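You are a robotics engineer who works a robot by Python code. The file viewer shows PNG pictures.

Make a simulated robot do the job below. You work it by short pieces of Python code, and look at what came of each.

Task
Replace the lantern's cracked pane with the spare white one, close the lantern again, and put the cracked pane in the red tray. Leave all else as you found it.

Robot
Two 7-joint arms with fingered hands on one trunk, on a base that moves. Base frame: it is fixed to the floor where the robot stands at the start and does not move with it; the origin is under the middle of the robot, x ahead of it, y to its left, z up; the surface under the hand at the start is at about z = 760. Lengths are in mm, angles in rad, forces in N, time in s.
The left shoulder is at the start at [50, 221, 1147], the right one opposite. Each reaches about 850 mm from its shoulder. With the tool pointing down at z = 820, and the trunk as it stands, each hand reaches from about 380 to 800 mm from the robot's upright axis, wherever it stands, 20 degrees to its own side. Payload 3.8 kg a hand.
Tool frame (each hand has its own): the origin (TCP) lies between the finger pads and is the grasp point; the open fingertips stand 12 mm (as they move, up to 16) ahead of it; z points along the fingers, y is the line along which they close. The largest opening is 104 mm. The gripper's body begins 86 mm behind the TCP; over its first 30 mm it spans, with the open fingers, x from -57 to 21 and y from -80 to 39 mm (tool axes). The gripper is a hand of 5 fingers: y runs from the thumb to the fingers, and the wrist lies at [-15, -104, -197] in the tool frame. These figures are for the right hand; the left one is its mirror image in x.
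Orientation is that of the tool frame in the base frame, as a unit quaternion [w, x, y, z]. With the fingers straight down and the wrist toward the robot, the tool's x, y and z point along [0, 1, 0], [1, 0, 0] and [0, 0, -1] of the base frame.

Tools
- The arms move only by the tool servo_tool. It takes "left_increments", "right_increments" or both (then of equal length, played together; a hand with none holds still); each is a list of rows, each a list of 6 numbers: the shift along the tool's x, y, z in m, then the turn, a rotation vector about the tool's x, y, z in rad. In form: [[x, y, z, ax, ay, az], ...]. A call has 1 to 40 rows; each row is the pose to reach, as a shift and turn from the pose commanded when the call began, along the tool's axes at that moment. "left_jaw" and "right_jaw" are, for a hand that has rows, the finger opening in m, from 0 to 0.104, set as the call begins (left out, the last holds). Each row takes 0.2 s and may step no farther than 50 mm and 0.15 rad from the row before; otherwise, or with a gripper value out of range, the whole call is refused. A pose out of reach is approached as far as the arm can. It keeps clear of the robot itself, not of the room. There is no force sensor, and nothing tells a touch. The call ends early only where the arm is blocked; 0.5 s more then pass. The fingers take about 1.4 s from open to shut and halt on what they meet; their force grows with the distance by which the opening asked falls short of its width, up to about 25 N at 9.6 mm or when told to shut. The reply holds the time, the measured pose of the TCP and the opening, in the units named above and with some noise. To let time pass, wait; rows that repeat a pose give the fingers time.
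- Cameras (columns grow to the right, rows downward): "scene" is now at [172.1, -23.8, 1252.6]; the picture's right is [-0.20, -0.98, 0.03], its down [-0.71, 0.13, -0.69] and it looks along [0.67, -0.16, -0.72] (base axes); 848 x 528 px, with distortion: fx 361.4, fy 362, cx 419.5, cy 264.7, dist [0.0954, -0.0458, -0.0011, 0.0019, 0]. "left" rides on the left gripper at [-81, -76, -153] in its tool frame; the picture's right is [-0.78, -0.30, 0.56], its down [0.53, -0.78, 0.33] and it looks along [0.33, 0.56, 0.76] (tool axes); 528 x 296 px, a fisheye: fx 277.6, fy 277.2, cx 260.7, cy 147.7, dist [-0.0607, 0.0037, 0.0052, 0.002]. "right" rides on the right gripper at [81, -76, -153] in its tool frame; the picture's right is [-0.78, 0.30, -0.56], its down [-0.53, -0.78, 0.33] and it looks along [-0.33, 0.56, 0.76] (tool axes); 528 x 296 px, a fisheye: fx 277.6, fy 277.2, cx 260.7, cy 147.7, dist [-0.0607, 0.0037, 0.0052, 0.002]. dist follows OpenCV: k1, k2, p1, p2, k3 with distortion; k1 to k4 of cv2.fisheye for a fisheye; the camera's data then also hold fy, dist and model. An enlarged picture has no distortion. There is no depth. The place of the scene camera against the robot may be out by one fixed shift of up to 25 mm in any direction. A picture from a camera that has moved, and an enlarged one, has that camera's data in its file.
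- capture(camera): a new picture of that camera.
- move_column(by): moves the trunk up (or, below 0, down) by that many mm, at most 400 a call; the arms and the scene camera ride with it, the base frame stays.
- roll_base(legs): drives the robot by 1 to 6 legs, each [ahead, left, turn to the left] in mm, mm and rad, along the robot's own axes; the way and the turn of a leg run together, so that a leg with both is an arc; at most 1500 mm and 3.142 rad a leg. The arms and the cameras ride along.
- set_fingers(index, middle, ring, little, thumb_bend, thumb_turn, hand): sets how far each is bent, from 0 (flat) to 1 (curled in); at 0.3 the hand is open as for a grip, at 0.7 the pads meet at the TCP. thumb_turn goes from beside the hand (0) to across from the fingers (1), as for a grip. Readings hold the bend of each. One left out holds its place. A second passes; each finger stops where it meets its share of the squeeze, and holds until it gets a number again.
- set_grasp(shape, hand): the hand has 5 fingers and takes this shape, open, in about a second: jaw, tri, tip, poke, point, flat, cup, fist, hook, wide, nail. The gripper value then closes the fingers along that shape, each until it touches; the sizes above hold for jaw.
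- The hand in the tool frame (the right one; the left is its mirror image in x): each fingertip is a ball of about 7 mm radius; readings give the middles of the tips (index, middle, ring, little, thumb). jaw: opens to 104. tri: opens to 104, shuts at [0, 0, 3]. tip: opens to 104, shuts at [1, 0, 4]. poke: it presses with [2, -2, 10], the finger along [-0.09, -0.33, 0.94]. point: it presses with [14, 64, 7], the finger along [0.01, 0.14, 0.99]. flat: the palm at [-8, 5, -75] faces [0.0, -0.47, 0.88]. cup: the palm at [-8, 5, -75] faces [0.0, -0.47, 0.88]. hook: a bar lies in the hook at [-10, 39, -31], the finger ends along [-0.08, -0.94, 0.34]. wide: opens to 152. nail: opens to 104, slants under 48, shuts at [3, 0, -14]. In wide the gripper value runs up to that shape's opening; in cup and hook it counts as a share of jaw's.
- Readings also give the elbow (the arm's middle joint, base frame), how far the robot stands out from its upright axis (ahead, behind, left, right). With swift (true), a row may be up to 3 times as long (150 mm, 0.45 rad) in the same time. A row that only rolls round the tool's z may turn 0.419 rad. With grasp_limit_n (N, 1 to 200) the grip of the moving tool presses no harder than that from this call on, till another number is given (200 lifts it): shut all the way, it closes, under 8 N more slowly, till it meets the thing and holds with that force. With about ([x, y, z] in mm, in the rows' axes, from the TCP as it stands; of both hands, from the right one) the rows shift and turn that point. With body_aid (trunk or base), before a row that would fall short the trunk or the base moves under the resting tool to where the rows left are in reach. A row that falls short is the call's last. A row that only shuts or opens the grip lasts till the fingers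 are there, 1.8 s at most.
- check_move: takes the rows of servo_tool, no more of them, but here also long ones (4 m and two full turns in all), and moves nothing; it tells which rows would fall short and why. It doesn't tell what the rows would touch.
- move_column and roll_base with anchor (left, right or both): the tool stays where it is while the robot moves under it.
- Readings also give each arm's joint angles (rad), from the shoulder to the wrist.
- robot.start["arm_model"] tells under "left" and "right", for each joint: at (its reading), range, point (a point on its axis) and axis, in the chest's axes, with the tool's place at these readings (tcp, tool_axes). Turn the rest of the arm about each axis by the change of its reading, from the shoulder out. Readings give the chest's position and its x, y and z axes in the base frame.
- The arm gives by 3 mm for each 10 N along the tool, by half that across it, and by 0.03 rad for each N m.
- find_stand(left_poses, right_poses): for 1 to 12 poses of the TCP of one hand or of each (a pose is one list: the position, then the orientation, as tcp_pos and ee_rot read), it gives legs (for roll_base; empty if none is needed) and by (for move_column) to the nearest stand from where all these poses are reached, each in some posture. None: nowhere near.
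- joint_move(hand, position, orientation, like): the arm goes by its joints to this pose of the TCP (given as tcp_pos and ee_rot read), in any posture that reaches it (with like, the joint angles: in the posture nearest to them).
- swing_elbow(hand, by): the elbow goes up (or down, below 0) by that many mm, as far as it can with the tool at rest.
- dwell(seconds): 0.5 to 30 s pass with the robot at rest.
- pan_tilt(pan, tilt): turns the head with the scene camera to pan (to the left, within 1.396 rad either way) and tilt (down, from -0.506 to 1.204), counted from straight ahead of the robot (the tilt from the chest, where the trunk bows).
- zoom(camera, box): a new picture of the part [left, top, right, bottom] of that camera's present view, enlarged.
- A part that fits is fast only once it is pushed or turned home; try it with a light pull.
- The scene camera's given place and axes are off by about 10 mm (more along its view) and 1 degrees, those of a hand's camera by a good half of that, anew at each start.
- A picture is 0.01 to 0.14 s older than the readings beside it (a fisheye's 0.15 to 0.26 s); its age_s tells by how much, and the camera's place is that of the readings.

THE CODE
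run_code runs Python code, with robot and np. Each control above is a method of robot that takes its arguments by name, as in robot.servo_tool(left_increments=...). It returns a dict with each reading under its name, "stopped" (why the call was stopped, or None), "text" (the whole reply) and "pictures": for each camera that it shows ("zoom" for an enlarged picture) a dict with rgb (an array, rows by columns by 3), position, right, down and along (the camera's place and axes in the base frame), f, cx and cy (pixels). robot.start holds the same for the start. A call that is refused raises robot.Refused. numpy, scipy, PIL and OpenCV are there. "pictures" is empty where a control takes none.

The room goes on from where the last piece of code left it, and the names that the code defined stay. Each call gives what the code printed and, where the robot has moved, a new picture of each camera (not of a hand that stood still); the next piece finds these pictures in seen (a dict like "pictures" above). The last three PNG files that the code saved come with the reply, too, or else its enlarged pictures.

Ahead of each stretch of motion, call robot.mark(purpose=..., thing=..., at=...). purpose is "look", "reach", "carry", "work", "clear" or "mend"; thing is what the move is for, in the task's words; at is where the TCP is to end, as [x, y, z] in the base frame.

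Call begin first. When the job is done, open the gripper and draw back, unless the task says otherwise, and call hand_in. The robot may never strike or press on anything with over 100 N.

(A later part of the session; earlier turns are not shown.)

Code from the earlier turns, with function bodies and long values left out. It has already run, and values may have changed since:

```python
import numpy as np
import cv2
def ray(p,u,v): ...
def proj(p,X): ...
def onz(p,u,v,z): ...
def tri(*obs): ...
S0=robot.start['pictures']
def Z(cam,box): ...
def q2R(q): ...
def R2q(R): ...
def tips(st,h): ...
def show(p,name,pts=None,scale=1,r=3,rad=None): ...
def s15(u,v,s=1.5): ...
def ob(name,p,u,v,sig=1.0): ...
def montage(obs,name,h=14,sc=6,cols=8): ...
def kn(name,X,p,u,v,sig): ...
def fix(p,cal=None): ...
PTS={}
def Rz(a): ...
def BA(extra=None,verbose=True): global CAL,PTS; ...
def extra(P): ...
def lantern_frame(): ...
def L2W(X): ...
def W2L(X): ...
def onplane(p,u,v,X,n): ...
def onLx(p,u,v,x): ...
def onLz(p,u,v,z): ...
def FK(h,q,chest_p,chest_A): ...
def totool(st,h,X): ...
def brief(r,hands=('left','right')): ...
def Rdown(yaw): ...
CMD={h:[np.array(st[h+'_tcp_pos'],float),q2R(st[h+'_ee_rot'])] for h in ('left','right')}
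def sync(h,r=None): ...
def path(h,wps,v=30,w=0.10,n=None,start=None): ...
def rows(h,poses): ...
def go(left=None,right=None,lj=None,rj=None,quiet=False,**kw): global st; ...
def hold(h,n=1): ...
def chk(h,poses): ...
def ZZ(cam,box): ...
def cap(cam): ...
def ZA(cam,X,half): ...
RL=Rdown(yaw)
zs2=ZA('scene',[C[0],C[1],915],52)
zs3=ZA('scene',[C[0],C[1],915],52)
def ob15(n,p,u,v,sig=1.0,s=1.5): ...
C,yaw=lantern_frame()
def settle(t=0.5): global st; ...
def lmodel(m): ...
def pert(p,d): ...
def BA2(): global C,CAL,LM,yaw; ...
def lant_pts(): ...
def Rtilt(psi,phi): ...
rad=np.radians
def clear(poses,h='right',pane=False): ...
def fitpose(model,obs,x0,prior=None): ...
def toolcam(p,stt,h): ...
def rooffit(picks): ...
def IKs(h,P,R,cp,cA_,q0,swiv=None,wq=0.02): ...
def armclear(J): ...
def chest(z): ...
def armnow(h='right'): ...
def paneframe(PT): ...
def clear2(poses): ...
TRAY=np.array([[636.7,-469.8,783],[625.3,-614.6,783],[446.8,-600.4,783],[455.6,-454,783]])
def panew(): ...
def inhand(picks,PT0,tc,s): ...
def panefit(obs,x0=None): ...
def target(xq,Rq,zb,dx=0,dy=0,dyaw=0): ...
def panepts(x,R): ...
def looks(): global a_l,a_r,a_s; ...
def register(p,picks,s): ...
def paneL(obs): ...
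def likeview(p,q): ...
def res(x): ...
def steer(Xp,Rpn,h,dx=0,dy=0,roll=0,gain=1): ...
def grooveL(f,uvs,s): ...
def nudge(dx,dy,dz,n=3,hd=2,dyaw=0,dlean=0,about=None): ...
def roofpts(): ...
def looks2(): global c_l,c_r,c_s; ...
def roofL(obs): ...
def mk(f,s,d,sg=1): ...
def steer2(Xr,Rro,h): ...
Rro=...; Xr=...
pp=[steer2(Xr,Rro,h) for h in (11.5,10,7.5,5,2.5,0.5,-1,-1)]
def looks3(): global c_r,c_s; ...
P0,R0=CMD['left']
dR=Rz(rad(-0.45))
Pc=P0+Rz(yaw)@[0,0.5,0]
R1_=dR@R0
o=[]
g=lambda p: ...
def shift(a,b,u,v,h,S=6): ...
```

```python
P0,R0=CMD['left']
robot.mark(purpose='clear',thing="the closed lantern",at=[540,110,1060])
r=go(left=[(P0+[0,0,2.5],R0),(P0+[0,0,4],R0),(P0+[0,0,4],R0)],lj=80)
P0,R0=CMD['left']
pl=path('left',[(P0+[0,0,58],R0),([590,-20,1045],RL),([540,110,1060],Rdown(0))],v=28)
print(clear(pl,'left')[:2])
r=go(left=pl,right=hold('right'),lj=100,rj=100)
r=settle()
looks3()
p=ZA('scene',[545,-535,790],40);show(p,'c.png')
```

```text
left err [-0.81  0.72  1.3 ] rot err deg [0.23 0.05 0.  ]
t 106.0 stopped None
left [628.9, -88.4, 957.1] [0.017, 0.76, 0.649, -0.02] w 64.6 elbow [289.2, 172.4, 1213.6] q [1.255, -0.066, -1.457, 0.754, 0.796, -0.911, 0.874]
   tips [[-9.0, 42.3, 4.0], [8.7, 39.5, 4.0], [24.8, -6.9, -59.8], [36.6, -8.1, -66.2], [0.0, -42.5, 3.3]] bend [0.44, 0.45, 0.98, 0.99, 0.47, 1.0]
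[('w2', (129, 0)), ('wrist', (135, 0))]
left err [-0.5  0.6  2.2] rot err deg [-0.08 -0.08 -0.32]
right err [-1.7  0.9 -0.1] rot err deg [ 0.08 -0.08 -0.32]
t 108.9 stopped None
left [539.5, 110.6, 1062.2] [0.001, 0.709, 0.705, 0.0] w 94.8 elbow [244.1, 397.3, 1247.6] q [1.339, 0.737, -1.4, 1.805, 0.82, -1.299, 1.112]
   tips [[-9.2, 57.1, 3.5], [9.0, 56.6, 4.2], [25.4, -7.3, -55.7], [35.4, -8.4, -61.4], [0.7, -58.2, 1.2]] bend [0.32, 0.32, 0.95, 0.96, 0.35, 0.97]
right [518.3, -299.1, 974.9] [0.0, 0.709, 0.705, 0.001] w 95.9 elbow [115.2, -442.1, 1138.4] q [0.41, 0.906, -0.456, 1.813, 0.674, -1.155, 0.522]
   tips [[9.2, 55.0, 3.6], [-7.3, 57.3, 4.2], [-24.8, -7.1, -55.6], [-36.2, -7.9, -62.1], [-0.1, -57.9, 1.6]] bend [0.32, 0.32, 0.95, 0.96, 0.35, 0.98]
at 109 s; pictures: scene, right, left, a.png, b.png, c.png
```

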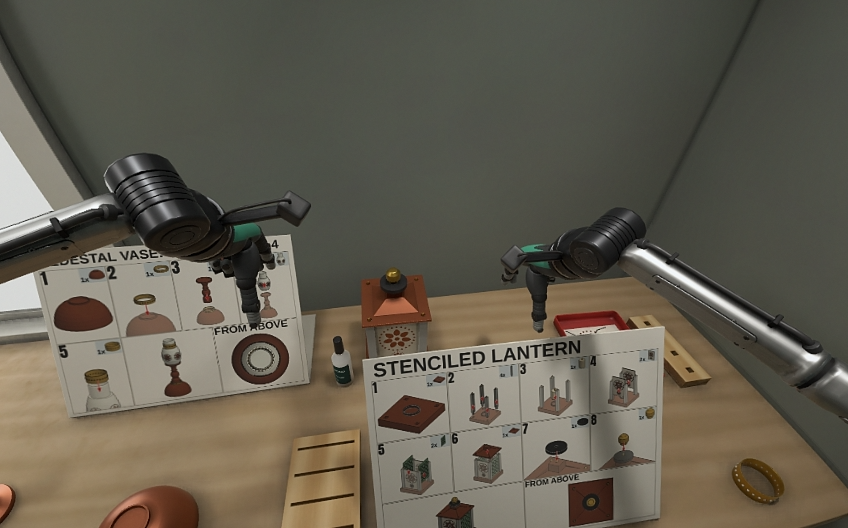

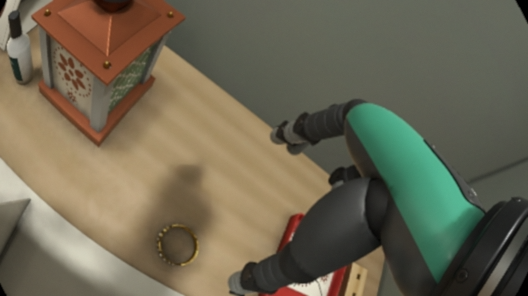

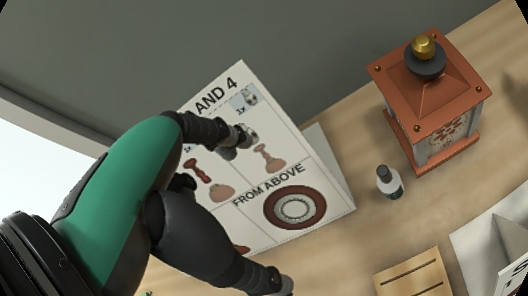

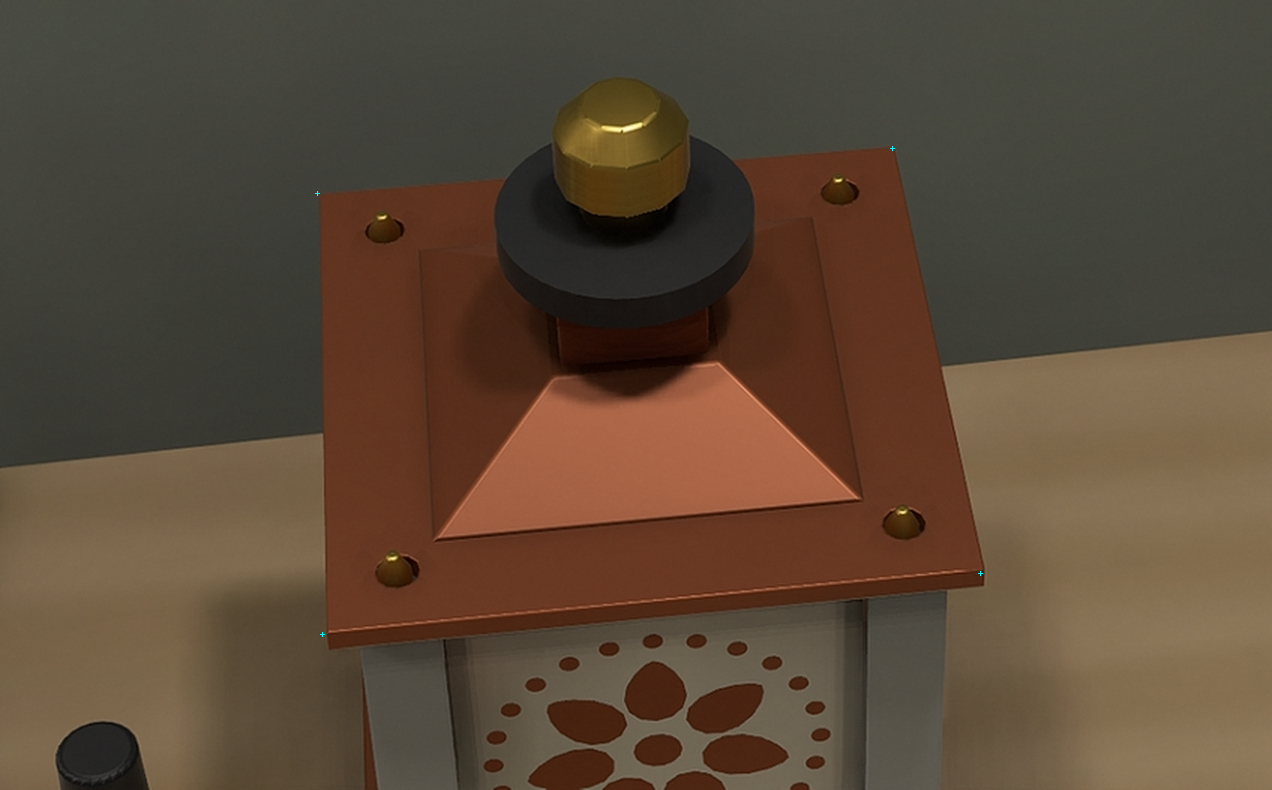

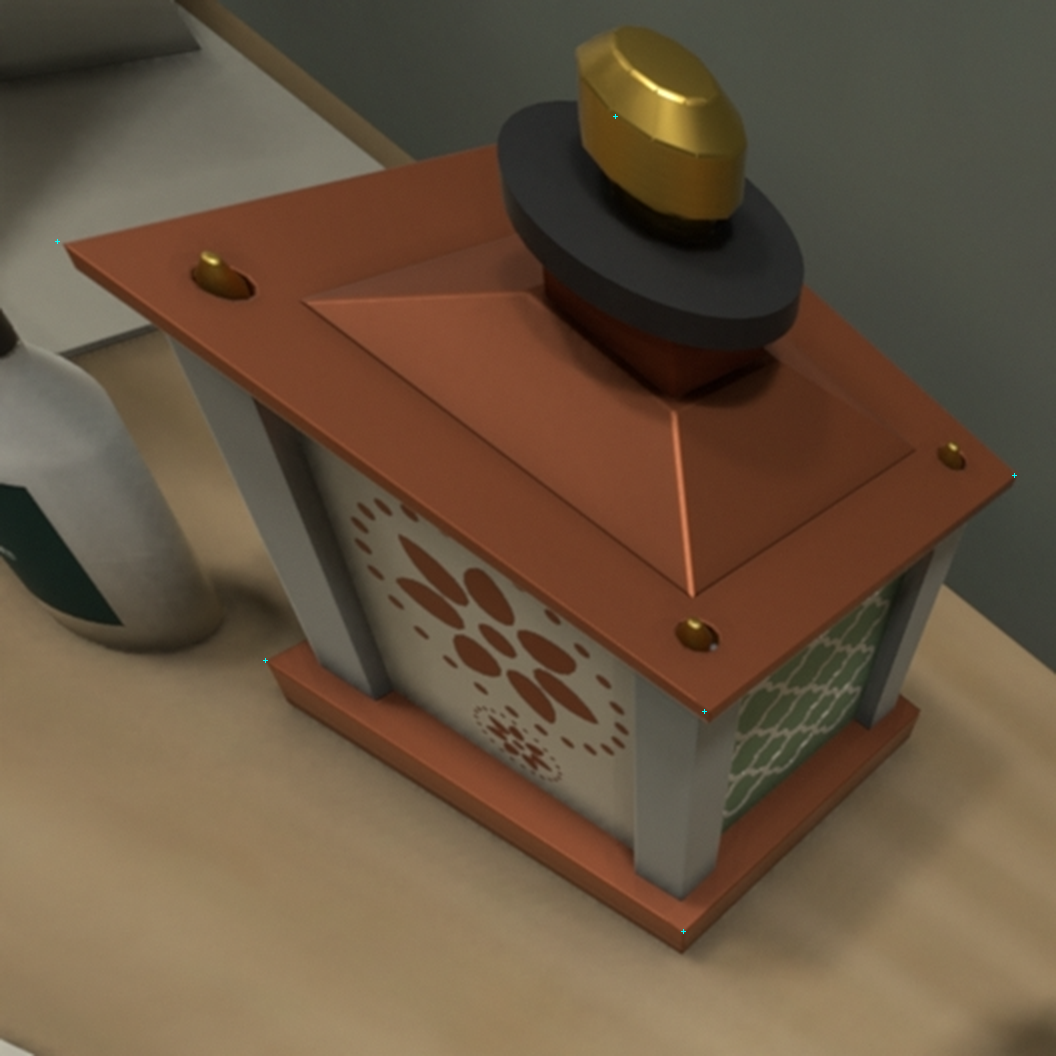

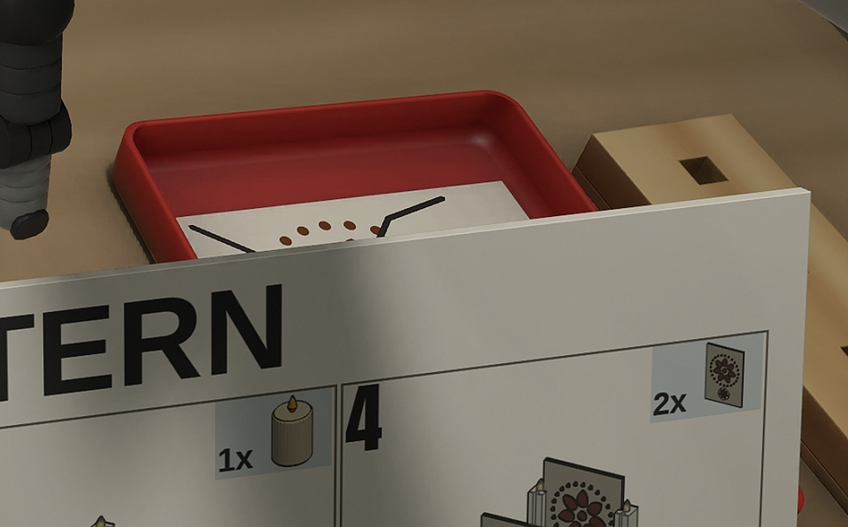

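```python
ze=ZA('scene',[627.66,-90.75,915],52)
for nm,u,v,h in (('roofFL',262,406,12),('roofFR',611,374,12),('roofBR',566,146,12),('finial',418,128,22),('cap',385,215,18),('pyr',385,268,12),('pinFL',297,365,5),('bottle',138,470,24)):
    print(nm,shift(zs2,ze,u,v,h,8))
print('tray far corners now',onz(fix(p),128,121,783),onz(fix(p),502,89,783),'were',TRAY[:2])
print('ring now',onz(fix(cap('right')),178,243,768),'was',onz(fix(S0['right']),173,241,768))
print('card corner now',onz(fix(p),810,192,1024.8),'was 387.6,-438')
q_=ZZ('right',[250,190,390,296])
```

```text
roofFL (array([ 2.12, -2.5 ]), 0.94)
roofFR (array([ 2.25, -3.38]), 0.98)
roofBR (array([ 0.88, -3.12]), 0.96)
finial (array([ 1.88, -3.12]), 0.94)
cap (array([ 1.75, -3.  ]), 0.99)
pyr (array([ 1.75, -2.75]), 1.0)
pinFL (array([ 0.38, -2.38]), 0.98)
bottle (array([-0.12, -2.12]), 1.0)
tray far corners now [ 630.75 -472.84  783.  ] [ 617.09 -614.75  783.  ] were [[ 636.7 -469.8  783. ]
 [ 625.3 -614.6  783. ]]
ring now [ 499.79 -307.07  768.  ] was [ 497.69 -307.13  768.  ]
card corner now [ 387.49 -438.12 1024.8 ] was 387.6,-438
at 109 s; pictures: 268_zoom.png, 270_zoom.png
```

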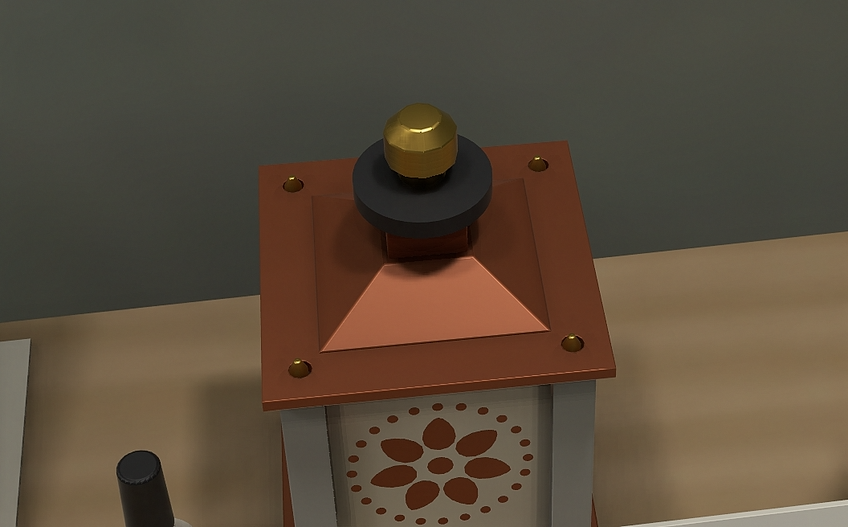

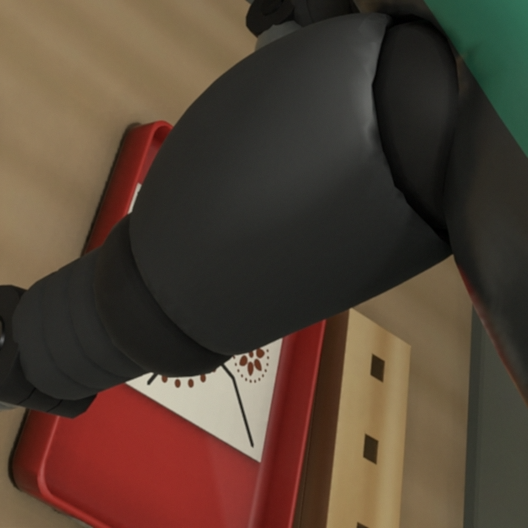

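Request:
hand_in()

```text
Handed in.
```

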